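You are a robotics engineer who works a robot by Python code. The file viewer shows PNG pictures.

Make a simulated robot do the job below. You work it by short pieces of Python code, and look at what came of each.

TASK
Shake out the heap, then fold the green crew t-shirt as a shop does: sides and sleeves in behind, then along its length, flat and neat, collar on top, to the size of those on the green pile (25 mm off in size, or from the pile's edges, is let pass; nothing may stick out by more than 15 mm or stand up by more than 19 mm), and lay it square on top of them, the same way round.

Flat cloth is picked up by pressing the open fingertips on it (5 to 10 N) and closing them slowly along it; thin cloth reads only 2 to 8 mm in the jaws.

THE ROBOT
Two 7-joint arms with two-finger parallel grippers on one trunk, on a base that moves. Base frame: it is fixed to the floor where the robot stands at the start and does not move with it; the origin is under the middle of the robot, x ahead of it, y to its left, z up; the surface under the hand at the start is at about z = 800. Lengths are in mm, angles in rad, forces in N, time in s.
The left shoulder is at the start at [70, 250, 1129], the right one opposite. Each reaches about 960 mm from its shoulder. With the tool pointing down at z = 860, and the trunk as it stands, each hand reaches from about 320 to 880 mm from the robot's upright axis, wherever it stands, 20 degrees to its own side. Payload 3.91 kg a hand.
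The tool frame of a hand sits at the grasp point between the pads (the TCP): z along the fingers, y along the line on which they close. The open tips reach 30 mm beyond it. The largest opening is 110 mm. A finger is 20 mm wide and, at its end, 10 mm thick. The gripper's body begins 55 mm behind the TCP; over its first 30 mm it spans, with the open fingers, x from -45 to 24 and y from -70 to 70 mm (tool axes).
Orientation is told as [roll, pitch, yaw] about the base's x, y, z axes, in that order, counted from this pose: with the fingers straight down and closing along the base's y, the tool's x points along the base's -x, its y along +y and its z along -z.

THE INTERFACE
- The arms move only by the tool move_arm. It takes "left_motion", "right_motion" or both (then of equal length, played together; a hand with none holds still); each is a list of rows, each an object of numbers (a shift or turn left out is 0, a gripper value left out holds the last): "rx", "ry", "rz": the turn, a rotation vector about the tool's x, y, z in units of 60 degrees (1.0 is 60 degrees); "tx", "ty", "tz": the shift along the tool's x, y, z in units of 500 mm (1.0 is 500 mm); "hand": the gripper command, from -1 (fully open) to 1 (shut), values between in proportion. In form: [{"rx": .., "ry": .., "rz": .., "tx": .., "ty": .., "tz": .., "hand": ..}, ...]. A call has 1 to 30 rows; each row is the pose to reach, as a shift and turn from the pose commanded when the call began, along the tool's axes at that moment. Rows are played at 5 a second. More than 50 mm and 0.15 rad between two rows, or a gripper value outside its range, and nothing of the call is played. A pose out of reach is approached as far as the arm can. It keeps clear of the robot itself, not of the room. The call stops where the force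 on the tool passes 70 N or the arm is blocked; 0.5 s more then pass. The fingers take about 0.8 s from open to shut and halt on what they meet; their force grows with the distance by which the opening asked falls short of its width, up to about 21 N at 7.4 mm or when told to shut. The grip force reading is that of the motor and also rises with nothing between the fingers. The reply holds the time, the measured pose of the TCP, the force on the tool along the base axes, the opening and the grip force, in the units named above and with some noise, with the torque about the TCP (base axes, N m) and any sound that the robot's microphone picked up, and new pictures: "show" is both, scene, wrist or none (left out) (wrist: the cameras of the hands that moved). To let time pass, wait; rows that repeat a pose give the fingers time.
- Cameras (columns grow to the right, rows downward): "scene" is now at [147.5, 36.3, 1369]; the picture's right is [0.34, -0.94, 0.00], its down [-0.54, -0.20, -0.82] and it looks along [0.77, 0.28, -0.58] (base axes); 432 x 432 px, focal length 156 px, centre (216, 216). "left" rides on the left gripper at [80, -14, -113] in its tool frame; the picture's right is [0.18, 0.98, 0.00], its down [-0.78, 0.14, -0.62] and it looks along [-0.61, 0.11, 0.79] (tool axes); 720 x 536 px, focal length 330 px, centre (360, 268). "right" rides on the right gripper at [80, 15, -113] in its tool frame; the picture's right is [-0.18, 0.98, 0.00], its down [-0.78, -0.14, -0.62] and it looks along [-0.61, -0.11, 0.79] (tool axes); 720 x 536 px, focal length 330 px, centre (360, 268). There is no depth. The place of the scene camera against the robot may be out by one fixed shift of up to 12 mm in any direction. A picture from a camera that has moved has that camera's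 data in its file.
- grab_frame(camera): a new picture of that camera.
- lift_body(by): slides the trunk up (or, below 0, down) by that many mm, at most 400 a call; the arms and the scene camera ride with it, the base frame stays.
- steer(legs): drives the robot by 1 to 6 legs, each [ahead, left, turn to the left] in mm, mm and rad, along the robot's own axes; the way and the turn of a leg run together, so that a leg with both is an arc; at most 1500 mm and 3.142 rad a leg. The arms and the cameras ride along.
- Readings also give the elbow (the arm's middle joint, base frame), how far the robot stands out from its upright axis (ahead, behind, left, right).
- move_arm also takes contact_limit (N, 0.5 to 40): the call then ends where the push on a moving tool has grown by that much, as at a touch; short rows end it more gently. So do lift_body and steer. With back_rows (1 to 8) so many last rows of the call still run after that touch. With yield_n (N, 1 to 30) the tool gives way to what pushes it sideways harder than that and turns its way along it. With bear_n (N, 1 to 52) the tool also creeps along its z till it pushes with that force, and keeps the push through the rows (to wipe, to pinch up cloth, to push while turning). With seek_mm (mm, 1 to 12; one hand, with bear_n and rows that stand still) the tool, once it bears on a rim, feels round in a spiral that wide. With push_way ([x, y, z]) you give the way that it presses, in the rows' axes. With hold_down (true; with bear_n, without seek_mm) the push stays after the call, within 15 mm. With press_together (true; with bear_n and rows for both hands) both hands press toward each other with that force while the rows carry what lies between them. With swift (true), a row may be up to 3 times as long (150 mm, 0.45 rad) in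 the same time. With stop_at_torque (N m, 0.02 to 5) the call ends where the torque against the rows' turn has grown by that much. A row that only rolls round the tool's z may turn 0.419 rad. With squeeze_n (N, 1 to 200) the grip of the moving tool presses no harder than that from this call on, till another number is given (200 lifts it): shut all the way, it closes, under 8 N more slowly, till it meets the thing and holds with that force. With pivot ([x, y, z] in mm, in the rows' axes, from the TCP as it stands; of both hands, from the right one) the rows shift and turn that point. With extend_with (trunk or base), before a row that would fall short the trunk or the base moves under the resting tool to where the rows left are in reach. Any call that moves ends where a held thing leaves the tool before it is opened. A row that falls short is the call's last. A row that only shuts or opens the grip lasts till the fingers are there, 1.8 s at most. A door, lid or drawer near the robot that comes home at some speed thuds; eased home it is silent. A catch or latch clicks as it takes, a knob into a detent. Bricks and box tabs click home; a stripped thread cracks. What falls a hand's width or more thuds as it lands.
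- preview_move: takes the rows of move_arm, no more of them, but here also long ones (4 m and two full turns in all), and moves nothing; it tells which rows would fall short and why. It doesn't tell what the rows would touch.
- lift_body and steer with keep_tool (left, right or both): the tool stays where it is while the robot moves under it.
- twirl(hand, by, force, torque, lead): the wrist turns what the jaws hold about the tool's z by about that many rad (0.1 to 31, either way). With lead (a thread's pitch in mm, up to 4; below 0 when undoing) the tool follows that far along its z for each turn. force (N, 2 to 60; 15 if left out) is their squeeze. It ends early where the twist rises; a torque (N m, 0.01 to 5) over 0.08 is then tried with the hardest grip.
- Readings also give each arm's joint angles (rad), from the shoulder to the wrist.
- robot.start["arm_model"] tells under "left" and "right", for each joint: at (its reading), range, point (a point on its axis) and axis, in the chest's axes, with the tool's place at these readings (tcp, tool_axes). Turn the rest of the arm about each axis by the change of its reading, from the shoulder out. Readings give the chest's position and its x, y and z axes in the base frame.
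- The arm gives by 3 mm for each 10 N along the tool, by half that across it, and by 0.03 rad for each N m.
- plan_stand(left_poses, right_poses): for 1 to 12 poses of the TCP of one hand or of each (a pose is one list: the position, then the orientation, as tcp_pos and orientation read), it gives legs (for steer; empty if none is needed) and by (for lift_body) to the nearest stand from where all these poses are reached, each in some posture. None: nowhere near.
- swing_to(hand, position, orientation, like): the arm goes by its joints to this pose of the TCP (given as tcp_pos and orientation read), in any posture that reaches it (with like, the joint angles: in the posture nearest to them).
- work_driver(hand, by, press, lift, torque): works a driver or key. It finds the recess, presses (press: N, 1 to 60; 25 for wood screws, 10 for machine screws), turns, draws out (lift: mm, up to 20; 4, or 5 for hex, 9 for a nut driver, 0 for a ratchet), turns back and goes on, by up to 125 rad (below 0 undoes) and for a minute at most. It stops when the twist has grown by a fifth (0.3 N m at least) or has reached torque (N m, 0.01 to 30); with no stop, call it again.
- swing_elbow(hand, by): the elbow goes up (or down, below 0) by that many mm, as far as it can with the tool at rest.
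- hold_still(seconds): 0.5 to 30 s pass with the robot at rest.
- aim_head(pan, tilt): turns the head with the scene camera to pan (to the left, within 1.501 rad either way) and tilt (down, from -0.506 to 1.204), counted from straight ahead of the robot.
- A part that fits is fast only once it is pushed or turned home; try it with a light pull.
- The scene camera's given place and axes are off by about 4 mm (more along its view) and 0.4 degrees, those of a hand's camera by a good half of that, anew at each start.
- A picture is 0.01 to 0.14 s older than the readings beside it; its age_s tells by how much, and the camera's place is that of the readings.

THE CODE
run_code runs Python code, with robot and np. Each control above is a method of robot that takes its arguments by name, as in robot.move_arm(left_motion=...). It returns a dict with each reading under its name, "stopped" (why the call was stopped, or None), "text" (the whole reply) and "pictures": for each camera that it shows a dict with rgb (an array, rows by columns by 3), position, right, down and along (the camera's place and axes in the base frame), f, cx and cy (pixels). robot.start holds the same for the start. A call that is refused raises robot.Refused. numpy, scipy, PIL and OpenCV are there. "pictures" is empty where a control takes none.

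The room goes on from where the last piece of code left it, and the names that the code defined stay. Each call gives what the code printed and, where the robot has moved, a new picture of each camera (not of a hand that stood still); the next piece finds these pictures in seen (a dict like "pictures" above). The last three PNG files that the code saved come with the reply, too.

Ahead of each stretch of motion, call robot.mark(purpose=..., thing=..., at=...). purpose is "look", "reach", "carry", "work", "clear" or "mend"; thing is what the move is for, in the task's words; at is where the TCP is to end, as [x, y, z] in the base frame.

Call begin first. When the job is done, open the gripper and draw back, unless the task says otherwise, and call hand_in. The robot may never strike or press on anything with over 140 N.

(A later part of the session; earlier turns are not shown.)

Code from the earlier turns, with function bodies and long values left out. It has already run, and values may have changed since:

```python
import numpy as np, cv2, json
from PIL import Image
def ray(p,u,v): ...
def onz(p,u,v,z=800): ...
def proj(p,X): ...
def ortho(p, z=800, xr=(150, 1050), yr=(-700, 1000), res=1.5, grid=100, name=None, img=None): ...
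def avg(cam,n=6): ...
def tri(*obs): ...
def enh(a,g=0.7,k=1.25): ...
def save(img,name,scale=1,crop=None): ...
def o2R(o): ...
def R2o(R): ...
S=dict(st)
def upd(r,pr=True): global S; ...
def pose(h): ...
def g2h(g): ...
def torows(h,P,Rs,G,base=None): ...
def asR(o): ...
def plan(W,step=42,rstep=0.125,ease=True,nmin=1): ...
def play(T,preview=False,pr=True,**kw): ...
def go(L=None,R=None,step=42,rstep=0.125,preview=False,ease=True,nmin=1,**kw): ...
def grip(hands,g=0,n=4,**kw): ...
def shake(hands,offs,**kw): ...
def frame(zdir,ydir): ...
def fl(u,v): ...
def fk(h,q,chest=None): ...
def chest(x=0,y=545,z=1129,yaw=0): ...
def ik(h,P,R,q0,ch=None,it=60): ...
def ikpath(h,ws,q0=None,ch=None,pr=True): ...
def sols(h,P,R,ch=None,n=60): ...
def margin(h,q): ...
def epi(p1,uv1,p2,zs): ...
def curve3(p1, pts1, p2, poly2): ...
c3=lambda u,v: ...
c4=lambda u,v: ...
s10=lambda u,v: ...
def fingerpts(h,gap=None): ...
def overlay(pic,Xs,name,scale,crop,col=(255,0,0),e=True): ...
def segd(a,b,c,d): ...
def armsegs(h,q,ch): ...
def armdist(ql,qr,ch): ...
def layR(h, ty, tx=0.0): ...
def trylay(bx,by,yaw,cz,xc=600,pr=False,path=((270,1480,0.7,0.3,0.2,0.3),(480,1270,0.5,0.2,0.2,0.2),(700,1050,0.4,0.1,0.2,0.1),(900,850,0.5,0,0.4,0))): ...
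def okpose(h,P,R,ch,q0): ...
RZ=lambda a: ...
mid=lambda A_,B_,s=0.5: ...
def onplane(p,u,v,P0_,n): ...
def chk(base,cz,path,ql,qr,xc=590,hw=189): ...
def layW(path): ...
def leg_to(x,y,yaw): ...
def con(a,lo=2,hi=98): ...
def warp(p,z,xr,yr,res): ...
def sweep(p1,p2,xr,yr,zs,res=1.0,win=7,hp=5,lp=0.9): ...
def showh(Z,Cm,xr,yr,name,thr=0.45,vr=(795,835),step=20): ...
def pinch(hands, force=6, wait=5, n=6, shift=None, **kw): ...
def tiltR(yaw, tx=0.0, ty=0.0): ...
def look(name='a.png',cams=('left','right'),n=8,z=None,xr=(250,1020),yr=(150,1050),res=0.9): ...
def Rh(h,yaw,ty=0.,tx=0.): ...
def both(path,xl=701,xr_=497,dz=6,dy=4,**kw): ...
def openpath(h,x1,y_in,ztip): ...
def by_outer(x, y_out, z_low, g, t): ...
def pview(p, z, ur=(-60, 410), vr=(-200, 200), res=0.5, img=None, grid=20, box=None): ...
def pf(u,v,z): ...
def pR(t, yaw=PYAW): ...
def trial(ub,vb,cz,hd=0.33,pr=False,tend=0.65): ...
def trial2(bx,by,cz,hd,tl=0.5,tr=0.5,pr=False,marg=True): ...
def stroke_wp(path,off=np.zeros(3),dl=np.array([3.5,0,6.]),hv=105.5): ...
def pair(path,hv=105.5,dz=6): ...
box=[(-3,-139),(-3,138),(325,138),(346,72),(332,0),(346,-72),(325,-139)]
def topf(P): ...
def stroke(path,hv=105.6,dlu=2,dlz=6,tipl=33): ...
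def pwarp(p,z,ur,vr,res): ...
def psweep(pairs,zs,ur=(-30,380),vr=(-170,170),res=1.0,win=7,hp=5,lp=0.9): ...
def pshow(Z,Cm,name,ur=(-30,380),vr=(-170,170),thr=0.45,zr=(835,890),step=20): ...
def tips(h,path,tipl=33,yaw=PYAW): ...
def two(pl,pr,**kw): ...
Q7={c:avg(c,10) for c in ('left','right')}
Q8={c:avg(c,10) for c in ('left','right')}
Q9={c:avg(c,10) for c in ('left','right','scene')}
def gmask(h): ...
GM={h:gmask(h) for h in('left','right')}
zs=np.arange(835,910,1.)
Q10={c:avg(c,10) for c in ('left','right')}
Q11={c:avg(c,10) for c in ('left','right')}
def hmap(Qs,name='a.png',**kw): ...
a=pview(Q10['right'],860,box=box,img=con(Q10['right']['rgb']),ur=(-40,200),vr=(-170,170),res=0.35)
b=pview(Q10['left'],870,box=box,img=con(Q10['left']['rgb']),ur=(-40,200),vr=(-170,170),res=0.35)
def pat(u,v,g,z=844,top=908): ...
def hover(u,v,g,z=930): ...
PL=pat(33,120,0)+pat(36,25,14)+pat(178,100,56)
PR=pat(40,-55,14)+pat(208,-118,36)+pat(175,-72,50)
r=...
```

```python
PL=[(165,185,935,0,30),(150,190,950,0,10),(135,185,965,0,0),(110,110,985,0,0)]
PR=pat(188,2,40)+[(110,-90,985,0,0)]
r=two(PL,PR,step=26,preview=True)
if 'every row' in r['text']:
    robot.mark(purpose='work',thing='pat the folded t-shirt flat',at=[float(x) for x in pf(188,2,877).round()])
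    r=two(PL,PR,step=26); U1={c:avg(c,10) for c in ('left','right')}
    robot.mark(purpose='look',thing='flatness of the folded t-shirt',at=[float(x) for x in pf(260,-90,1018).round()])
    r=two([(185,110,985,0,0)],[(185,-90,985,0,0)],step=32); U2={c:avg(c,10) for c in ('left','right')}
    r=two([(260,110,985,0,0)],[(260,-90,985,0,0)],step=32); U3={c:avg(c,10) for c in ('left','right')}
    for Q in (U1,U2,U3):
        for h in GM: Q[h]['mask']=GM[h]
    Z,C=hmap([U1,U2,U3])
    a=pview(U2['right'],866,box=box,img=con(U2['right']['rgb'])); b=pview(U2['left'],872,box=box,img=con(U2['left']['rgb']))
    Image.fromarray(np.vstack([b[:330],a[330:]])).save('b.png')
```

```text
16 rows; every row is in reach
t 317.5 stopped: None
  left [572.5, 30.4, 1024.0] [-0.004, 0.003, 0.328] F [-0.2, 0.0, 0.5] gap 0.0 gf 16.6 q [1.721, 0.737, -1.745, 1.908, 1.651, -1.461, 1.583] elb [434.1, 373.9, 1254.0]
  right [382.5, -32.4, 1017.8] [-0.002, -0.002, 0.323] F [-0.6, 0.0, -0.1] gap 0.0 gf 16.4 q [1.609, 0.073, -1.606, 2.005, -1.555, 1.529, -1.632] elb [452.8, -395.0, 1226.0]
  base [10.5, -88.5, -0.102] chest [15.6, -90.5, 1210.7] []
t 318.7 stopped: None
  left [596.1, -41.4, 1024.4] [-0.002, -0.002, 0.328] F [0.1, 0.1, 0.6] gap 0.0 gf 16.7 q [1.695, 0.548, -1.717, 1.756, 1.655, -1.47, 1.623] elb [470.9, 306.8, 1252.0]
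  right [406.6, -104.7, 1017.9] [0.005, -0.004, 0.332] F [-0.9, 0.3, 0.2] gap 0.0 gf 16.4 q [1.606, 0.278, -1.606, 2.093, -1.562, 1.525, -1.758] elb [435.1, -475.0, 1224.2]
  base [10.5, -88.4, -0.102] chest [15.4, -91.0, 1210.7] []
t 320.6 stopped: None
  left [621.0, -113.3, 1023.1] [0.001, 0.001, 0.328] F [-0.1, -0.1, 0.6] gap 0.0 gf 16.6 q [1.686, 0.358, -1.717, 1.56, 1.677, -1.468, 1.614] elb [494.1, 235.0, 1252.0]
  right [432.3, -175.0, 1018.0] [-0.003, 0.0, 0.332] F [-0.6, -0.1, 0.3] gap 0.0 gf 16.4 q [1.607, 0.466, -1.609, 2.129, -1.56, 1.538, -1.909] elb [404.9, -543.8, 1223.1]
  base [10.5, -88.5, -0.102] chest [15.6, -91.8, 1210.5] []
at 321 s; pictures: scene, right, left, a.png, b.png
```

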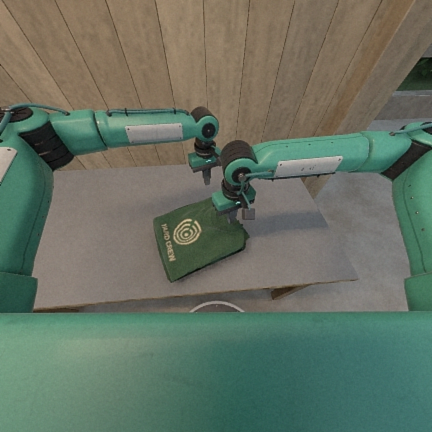

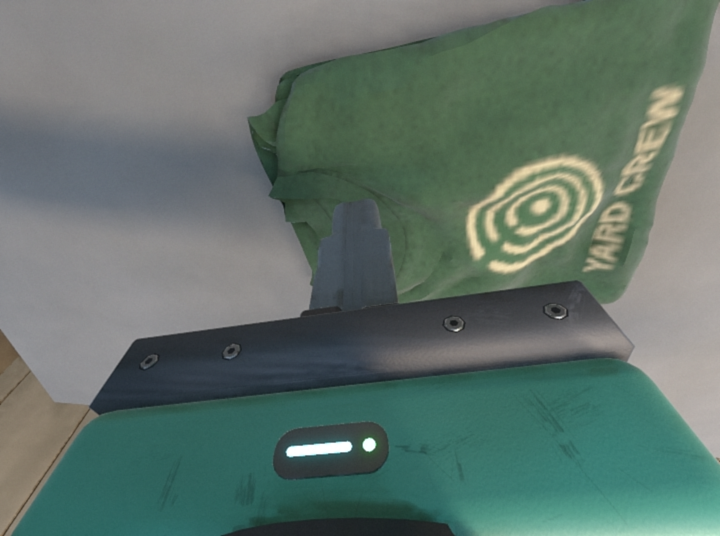

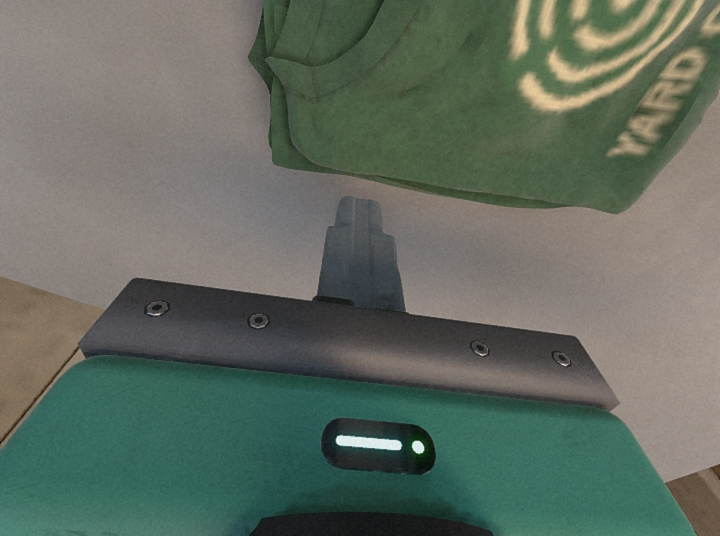

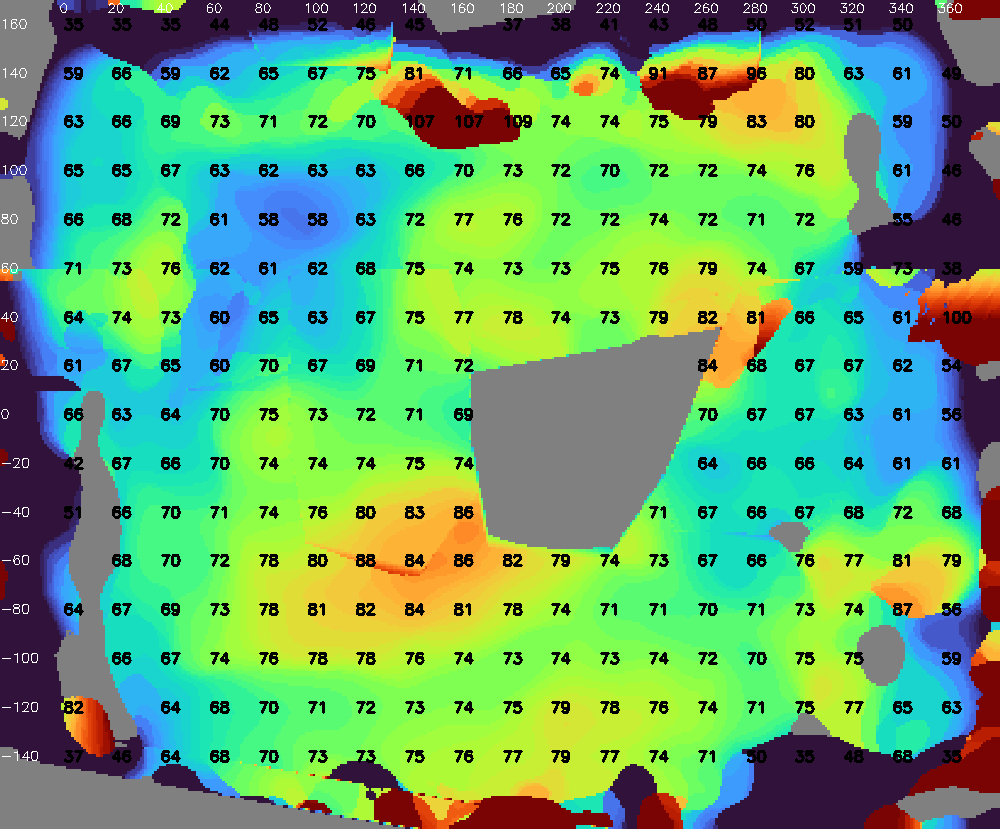

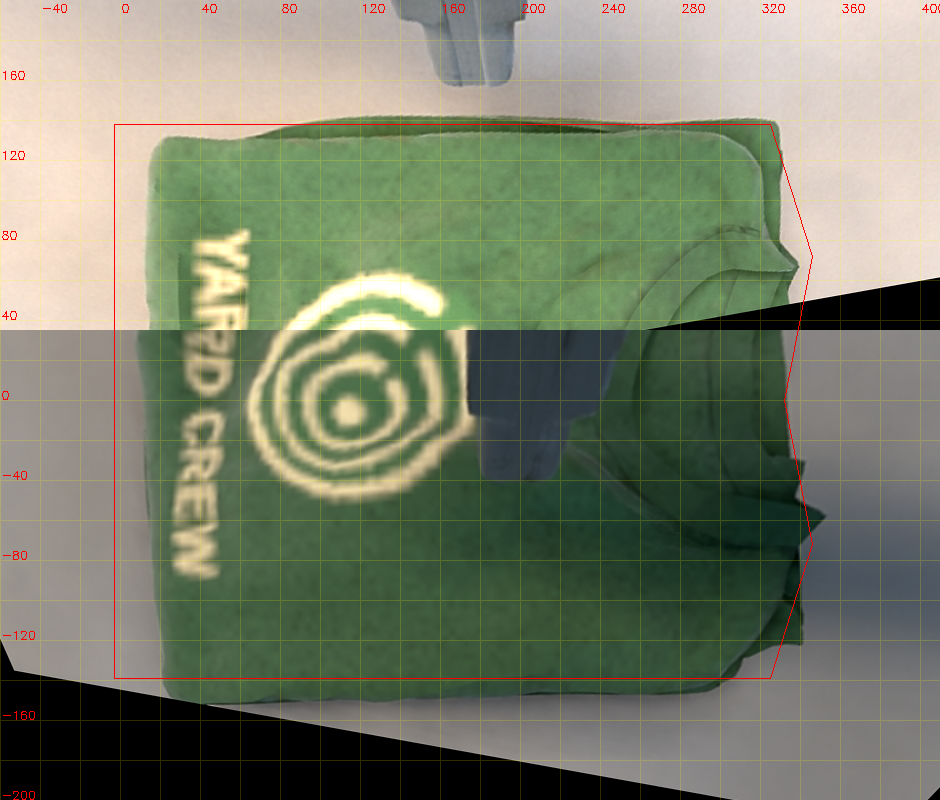

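```python
a=pview(U3['right'],862,box=box,img=con(U3['right']['rgb']),ur=(220,380),vr=(-170,40),res=0.22); Image.fromarray(a).save('a.png')
b=pview(U3['left'],868,box=box,img=con(U3['left']['rgb']),ur=(220,380),vr=(20,170),res=0.22); Image.fromarray(b).save('b.png')
save(enh(U3['right']['rgb'],0.6,1.6),'c.png',5,(230,50,380,250))
```

```text
at 321 s; pictures: a.png, b.png, c.png
```

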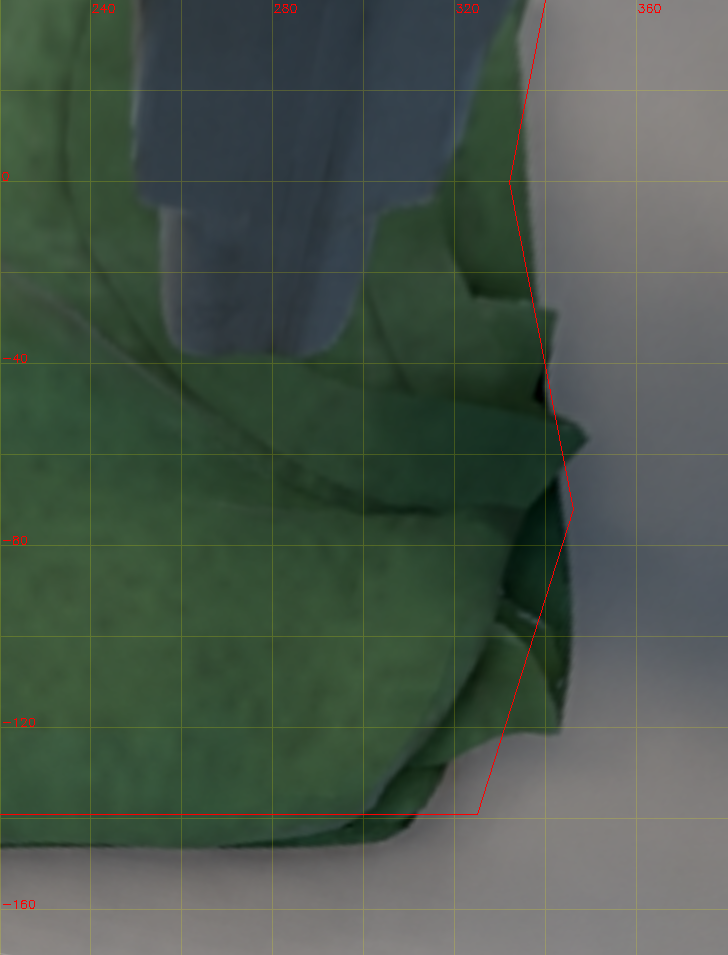

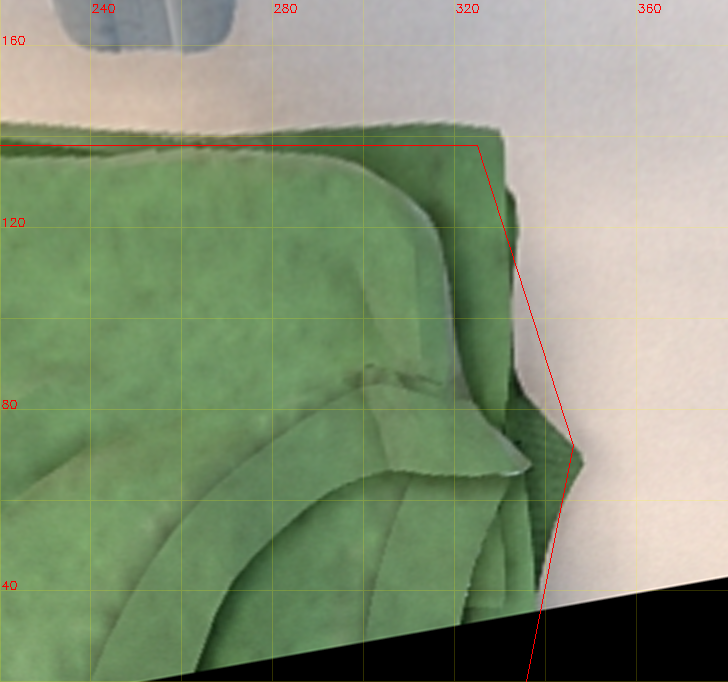

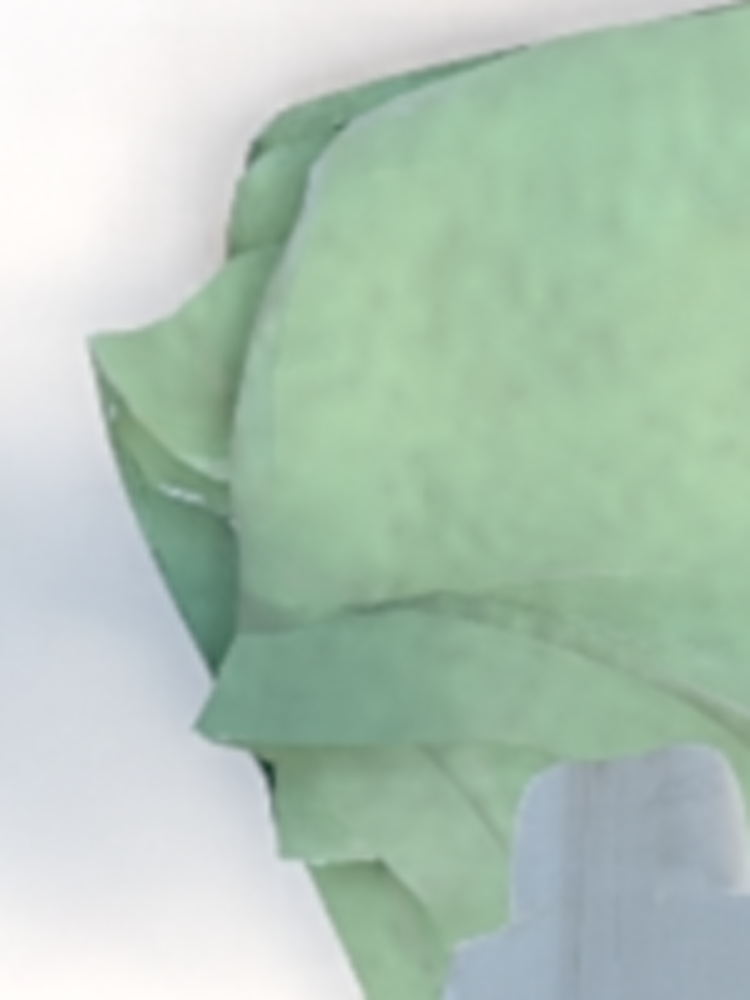

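```python
PL=[(130,60,975,0,0),(48,-85,925,0,0),(41,-100,875,0,0),(41,-100,841,0,0)]
PR=[(262,-98,975,0,0),(262,-106,925,0,0),(262,-108,880,0,0),(263,-108,850,0,0)]
r=two(PL+[(33,-95,840,0,0)],PR+[(304,-107,850,0,0)],step=30,preview=True)
if 'every row' in r['text']:
    robot.mark(purpose='work',thing='smooth the top half of the folded t-shirt',at=[float(x) for x in pf(304,-107,883).round()])
    r=two(PL,PR,step=30)
    V0=avg('right',4)
    r=two([(33,-95,840,0,0)],[(300,-107,850,0,0)],step=6)
    save(enh(V0['rgb']),'a.png')
```

```text
17 rows; every row is in reach
t 324.1 stopped: None
  left [351.1, 28.0, 881.0] [0.0, -0.002, 0.33] F [0.1, -0.9, 1.8] gap 0.0 gf 15.9 q [1.463, 0.735, -1.984, 2.433, 1.134, -1.33, 2.197] elb [433.9, 373.9, 1169.9]
  right [414.5, -183.2, 882.4] [-0.002, 0.0, 0.334] F [-1.0, 0.7, 0.9] gap 0.0 gf 16.5 q [1.407, 0.473, -1.805, 2.114, -1.864, 1.389, -1.887] elb [397.1, -545.8, 1147.0]
  base [10.5, -88.4, -0.102] chest [14.7, -91.2, 1210.9] []
t 326.5 stopped: None
  left [353.9, 35.3, 879.6] [0.0, -0.002, 0.33] F [-0.3, -1.2, 1.6] gap 0.0 gf 15.8 q [1.463, 0.763, -1.99, 2.435, 1.131, -1.323, 2.171] elb [428.1, 384.1, 1171.1]
  right [428.1, -218.1, 883.2] [0.0, 0.0, 0.325] F [-1.3, 0.7, 0.9] gap 0.0 gf 16.2 q [1.419, 0.565, -1.806, 2.115, -1.854, 1.372, -1.969] elb [379.1, -577.2, 1154.1]
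  base [10.5, -88.5, -0.102] chest [14.7, -91.4, 1210.9] []
at 327 s; pictures: scene, right, left, a.png
```

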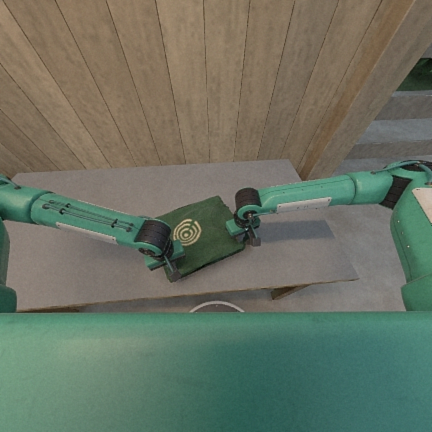

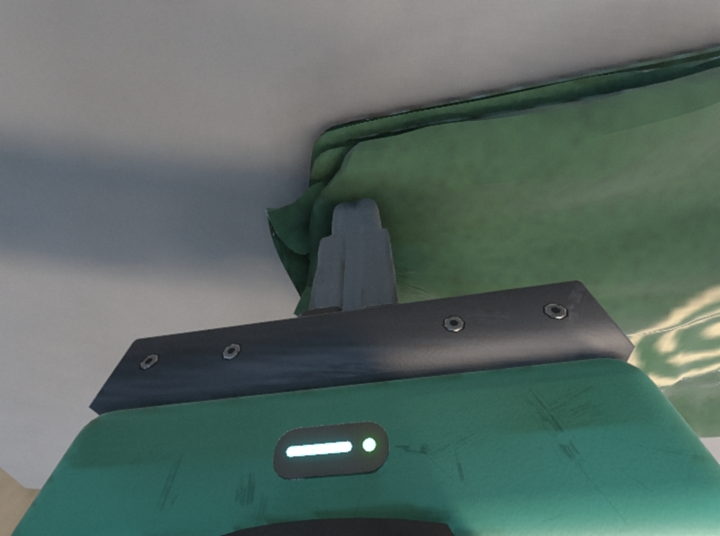

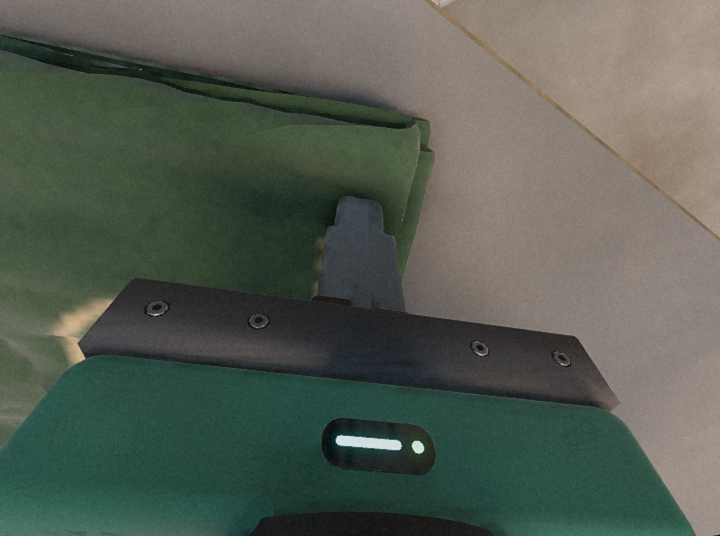

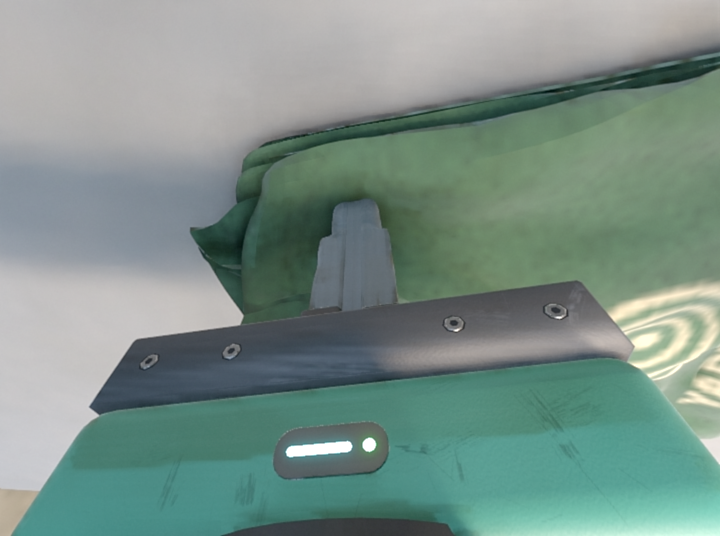

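```python
V1={c:avg(c,10) for c in ('left','right','scene')}
kw=dict(box=box,ur=(-30,170),vr=(-180,-40),res=0.22)
a=pview(V1['left'],856,img=con(V1['left']['rgb']),**kw); b=pview(Q11['right'],850,img=con(Q11['right']['rgb']),**kw)
Image.fromarray(np.vstack([a,b])).save('a.png')
save(enh(V1['left']['rgb'],0.6,1.5),'b.png',4,(220,60,470,260))
print(topf(V1['left']['position']))
Image.fromarray(pview(V1['scene'],865,box=box)).save('s.png')
```

```text
[  50.  -175.   992.7]
at 327 s; pictures: a.png, b.png, s.png
```

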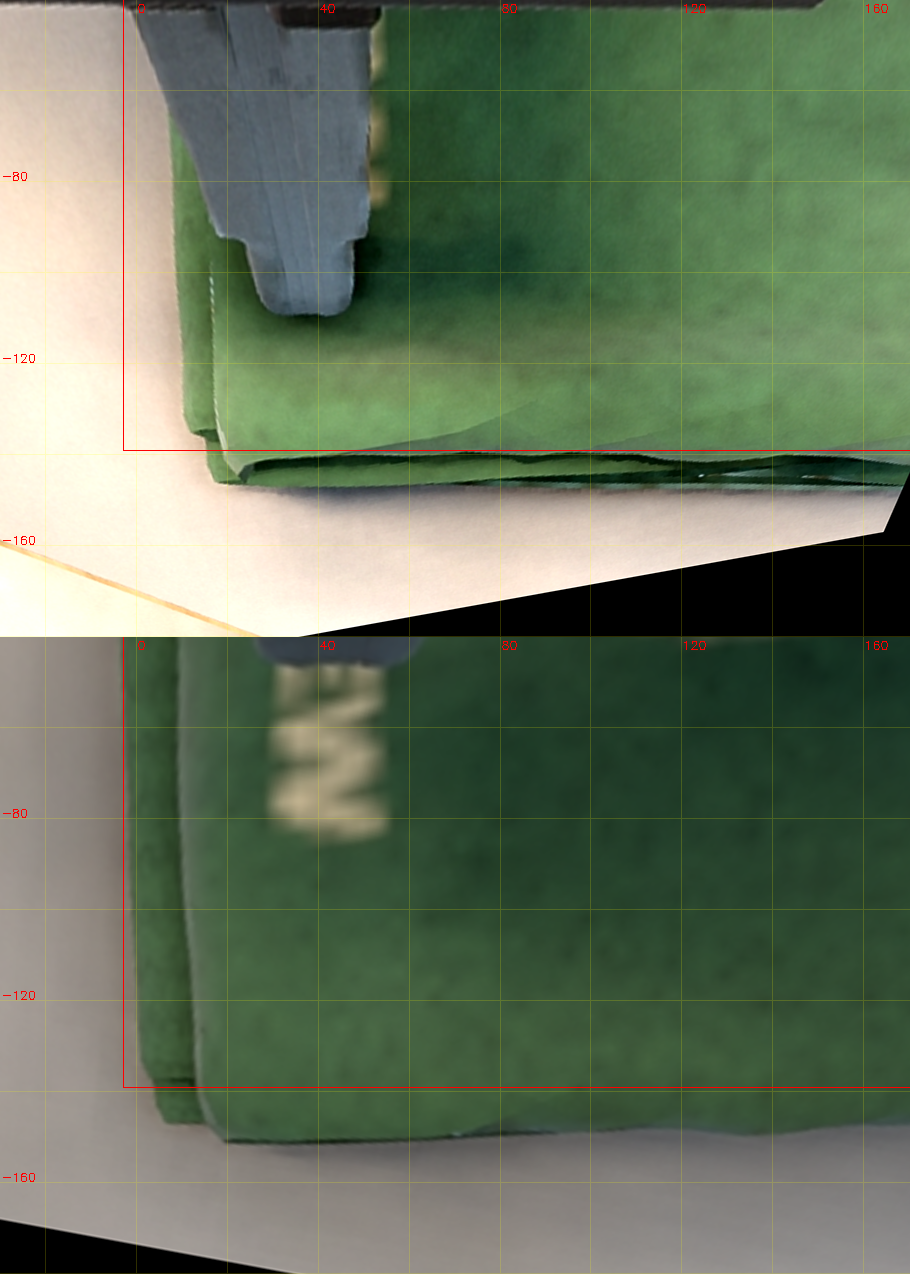

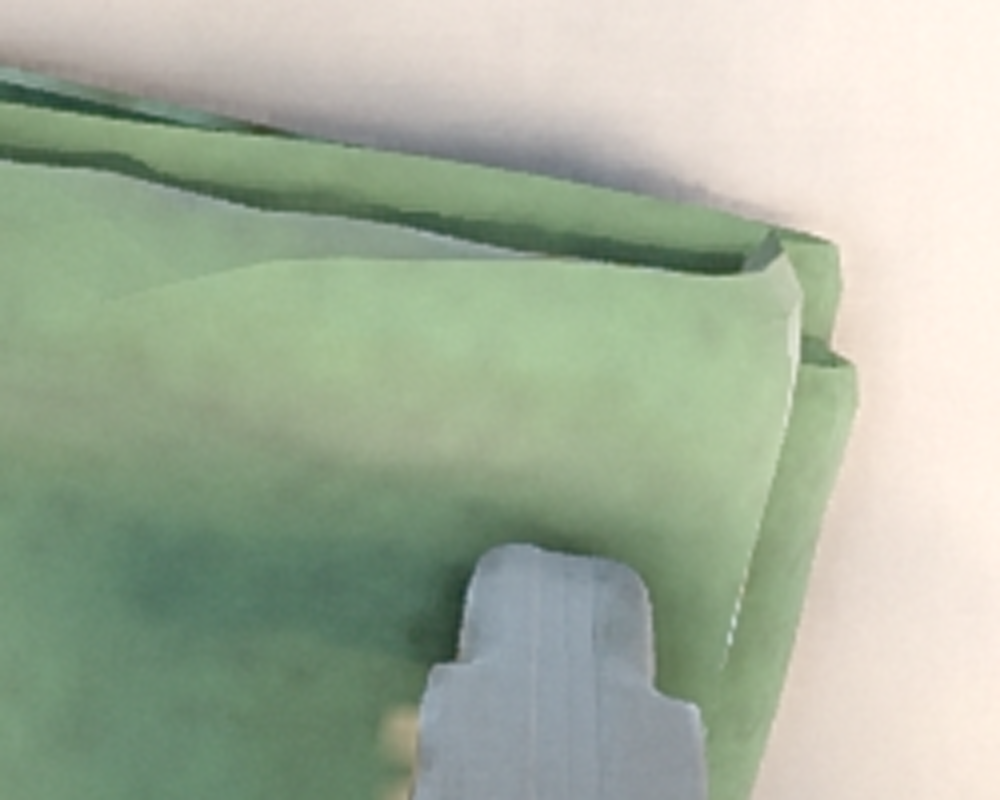

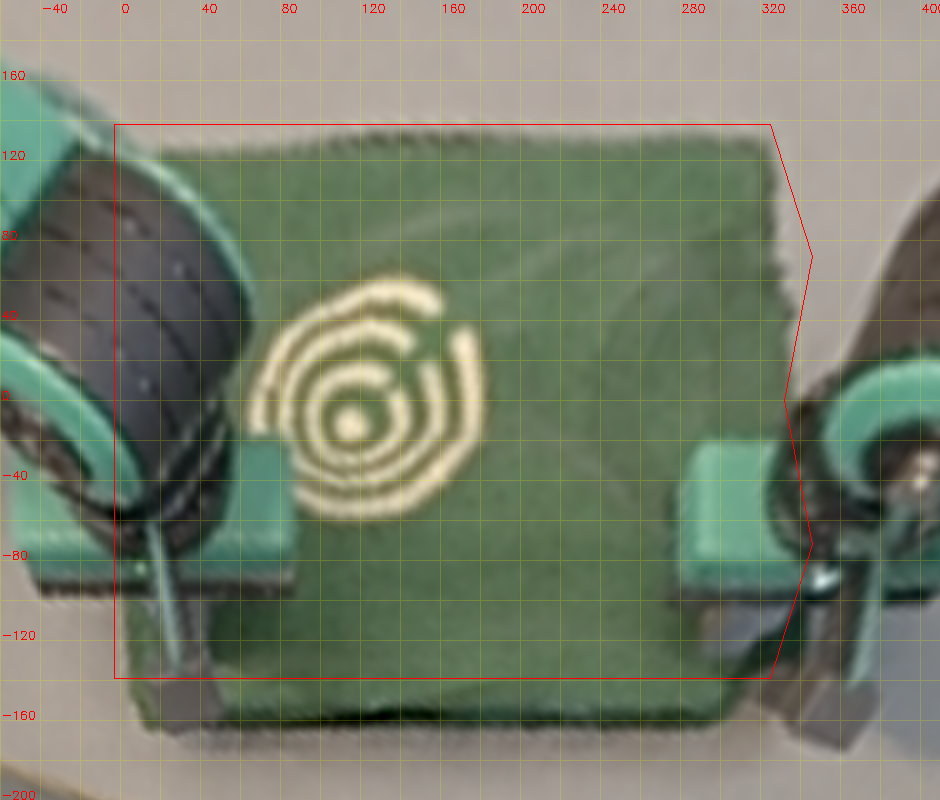

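```python
PL=[(34,-95,885,0,0),(130,0,935,0,0),(300,110,925,0,0),(352,124,885,0,0),(354,124,837,0,0)]
PR=[(300,-107,885,0,0),(330,-110,905,0,0),(358,-110,900,0,0),(366,-110,875,0,0),(367,-110,837,0,0)]
r=two(PL,PR,step=32,preview=True)
if 'every row' in r['text']:
    robot.mark(purpose='reach',thing='hem corners of the folded t-shirt',at=[float(x) for x in pf(367,-110,870).round()])
    r=two(PL,PR,step=32)
    V2={c:avg(c,8) for c in ('left','right')}
    kw=dict(box=box,ur=(240,400),res=0.2)
    a=pview(V2['left'],856,img=con(V2['left']['rgb']),vr=(60,160),**kw); b=pview(V2['right'],850,img=con(V2['right']['rgb']),vr=(-160,-50),**kw)
    Image.fromarray(np.vstack([a,b])).save('a.png')
```

```text
18 rows; every row is in reach
t 331.3 stopped: None
  left [664.3, -194.9, 873.7] [0.003, 0.002, 0.33] F [0.1, -0.3, 0.2] gap 0.0 gf 16.8 q [1.459, 0.086, -1.798, 1.141, 1.566, -1.309, 1.496] elb [500.9, 127.0, 1162.0]
  right [447.1, -283.0, 870.5] [0.0, 0.002, 0.333] F [-0.5, 0.1, -0.1] gap 0.0 gf 16.3 q [1.408, 0.721, -1.817, 2.098, -1.864, 1.333, -2.143] elb [339.0, -625.1, 1156.0]
  base [10.5, -88.5, -0.102] chest [15.7, -92.6, 1211.1] []
at 331 s; pictures: scene, right, left, a.png
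```

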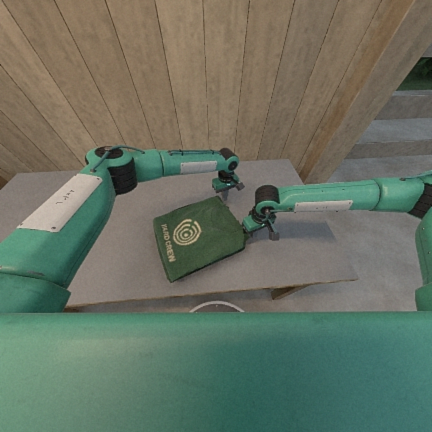

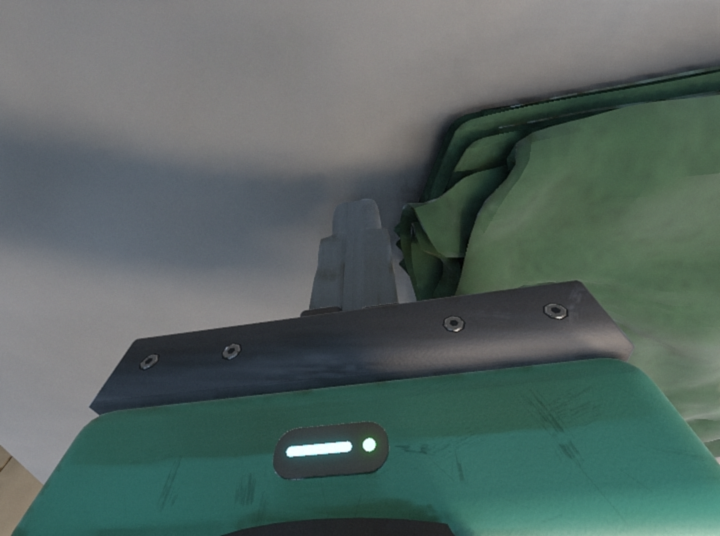

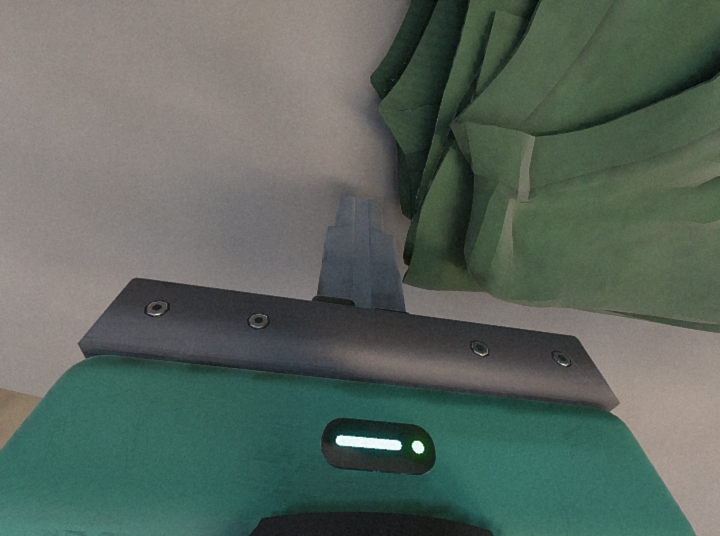

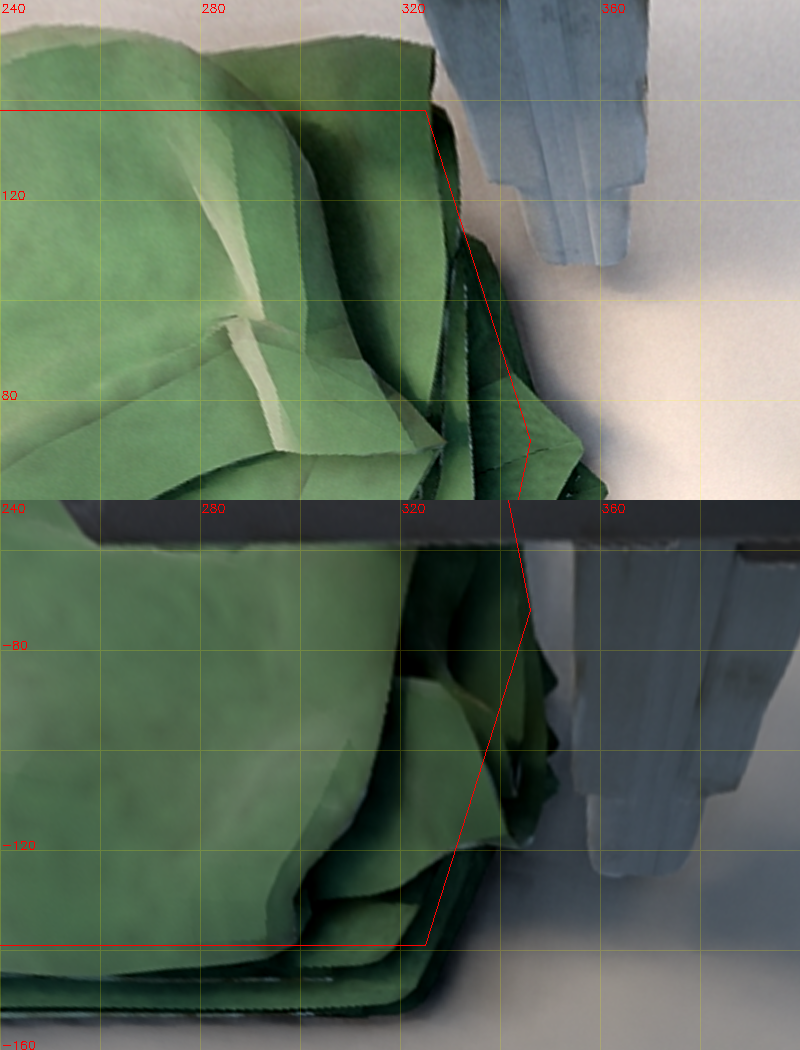

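```python
robot.mark(purpose='work',thing='tuck the hem of the folded t-shirt in',at=[float(x) for x in pf(332,-110,872).round()])
r=two([(346,125,840,0,0),(322,125,840,0,0)],[(357,-110,839,0,0),(332,-110,839,0,0)],step=5,contact_limit=4)
V3={c:avg(c,8) for c in ('left','right','scene')}
kw=dict(box=box,ur=(240,400),res=0.2)
a=pview(V3['left'],856,img=con(V3['left']['rgb']),vr=(60,160),**kw); b=pview(V3['right'],850,img=con(V3['right']['rgb']),vr=(-160,-50),**kw)
Image.fromarray(np.vstack([a,b])).save('a.png'); Image.fromarray(pview(V3['scene'],865,box=box)).save('s.png')
```

```text
t 333.4 stopped: None
  left [655.7, -166.1, 879.2] [0.002, 0.0, 0.33] F [0.6, -0.4, 0.3] gap 0.0 gf 16.3 q [1.471, 0.169, -1.796, 1.257, 1.548, -1.311, 1.527] elb [501.9, 160.0, 1167.9]
  right [435.9, -250.0, 872.2] [0.0, 0.002, 0.324] F [-0.6, -0.5, 0.4] gap 0.0 gf 17.0 q [1.396, 0.644, -1.806, 2.11, -1.873, 1.356, -2.047] elb [358.1, -601.9, 1148.9]
  base [10.5, -88.5, -0.102] chest [15.7, -92.6, 1211.1] []
at 333 s; pictures: scene, right, left, a.png, s.png
```

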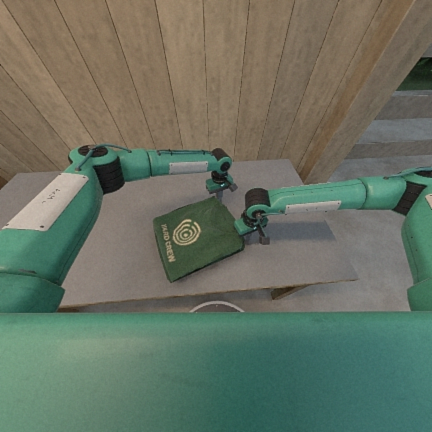

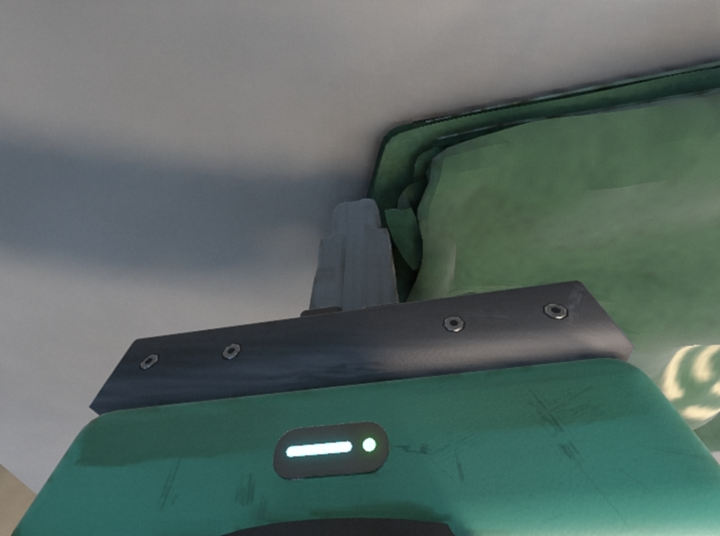

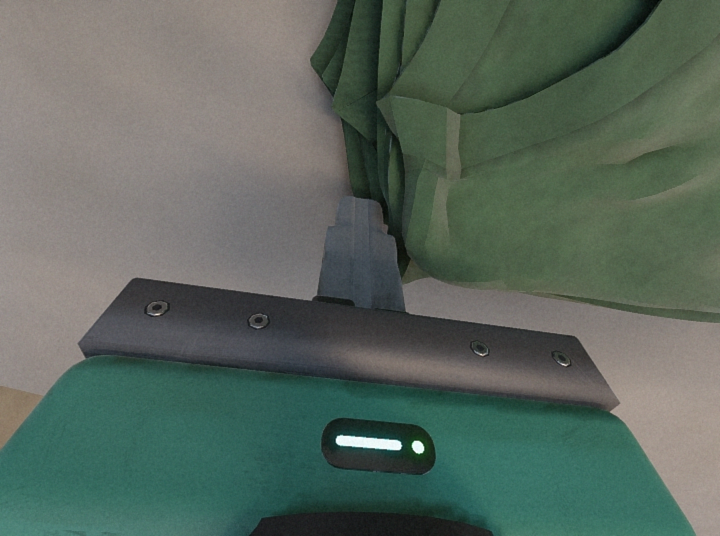

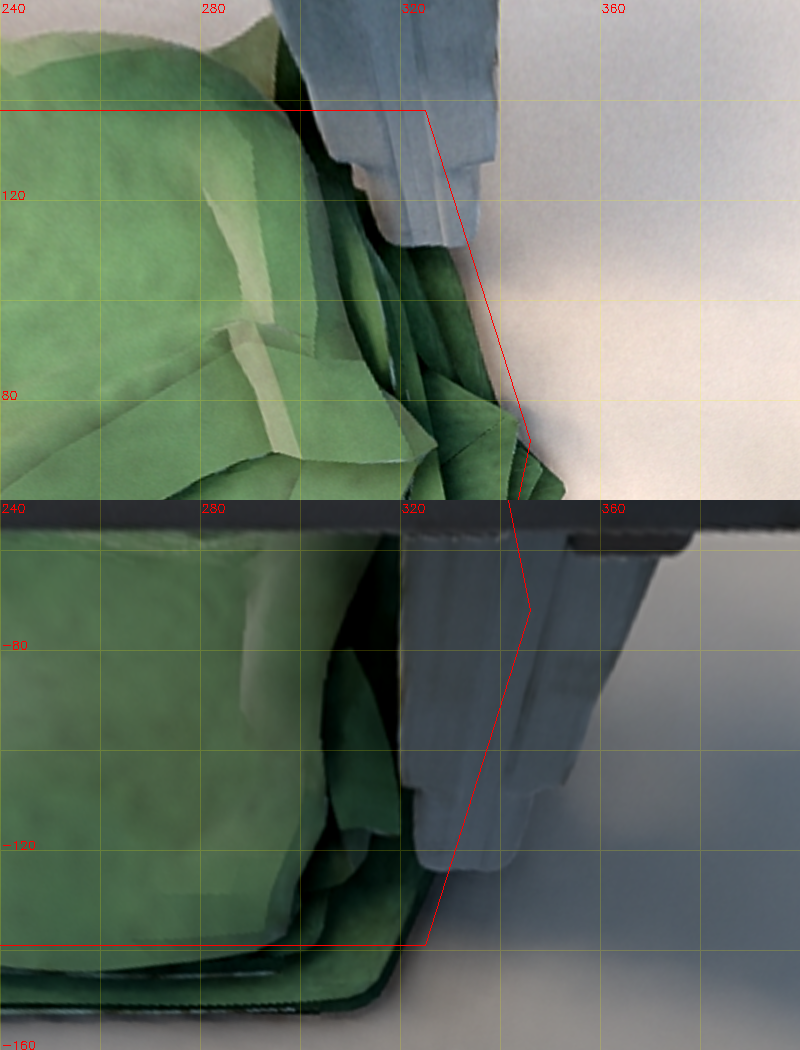

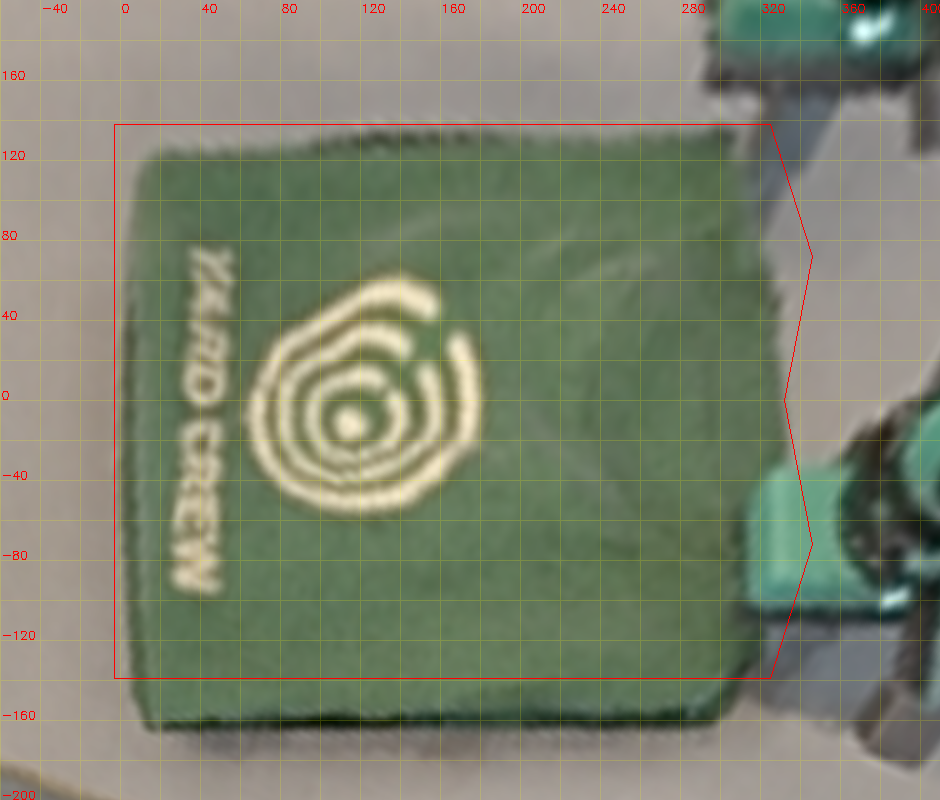

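```python
PL=[(325,125,850,0,0),(322,122,897,0,0),(285,110,905,0,0),(268,107,880,0,0),(268,107,854,0,0)]
PR=[(335,-110,850,0,0),(332,-110,897,0,0),(290,-108,905,0,0),(270,-106,880,0,0),(270,-106,854,0,0)]
robot.mark(purpose='work',thing='smooth the shoulders of the folded t-shirt',at=[float(x) for x in pf(298,-106,886).round()])
r=two(PL,PR,step=24)
V4={c:avg(c,6) for c in ('left','right')}
r=two([(297,112,852,0,0)],[(299,-106,852,0,0)],step=5)
V5={c:avg(c,6) for c in ('left','right','scene')}
kw=dict(box=box,ur=(240,370),res=0.26)
ims=[np.vstack([pview(V['left'],864,img=con(V['left']['rgb']),vr=(40,160),**kw),pview(V['right'],858,img=con(V['right']['rgb']),vr=(-160,-50),**kw)]) for V in (V4,V5)]
Image.fromarray(np.hstack(ims)).save('a.png'); Image.fromarray(pview(V5['scene'],865,box=box)).save('s.png')
```

```text
t 336.2 stopped: None
  left [620.3, -121.9, 892.2] [0.002, 0.002, 0.33] F [0.1, 0.1, 0.9] gap 0.0 gf 16.8 q [1.515, 0.309, -1.82, 1.492, 1.534, -1.302, 1.621] elb [498.9, 216.1, 1184.1]
  right [418.5, -190.4, 886.2] [0.005, 0.0, 0.333] F [-0.5, 0.1, 0.5] gap 0.0 gf 16.4 q [1.41, 0.496, -1.792, 2.119, -1.852, 1.391, -1.908] elb [393.0, -554.1, 1149.1]
  base [10.5, -88.4, -0.102] chest [15.5, -91.9, 1210.4] []
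t 338.2 stopped: None
  left [634.9, -146.1, 891.6] [-0.007, -0.002, 0.328] F [-0.1, 0.6, 0.8] gap 0.0 gf 16.8 q [1.501, 0.244, -1.803, 1.398, 1.541, -1.306, 1.592] elb [502.1, 190.0, 1179.0]
  right [428.2, -216.8, 885.6] [-0.005, -0.003, 0.333] F [-0.8, 0.3, 0.2] gap 0.0 gf 16.1 q [1.421, 0.56, -1.799, 2.121, -1.855, 1.382, -1.967] elb [380.0, -575.1, 1154.0]
  base [10.5, -88.4, -0.102] chest [15.5, -92.1, 1210.4] []
at 340 s; pictures: scene, right, left, a.png, s.png
```

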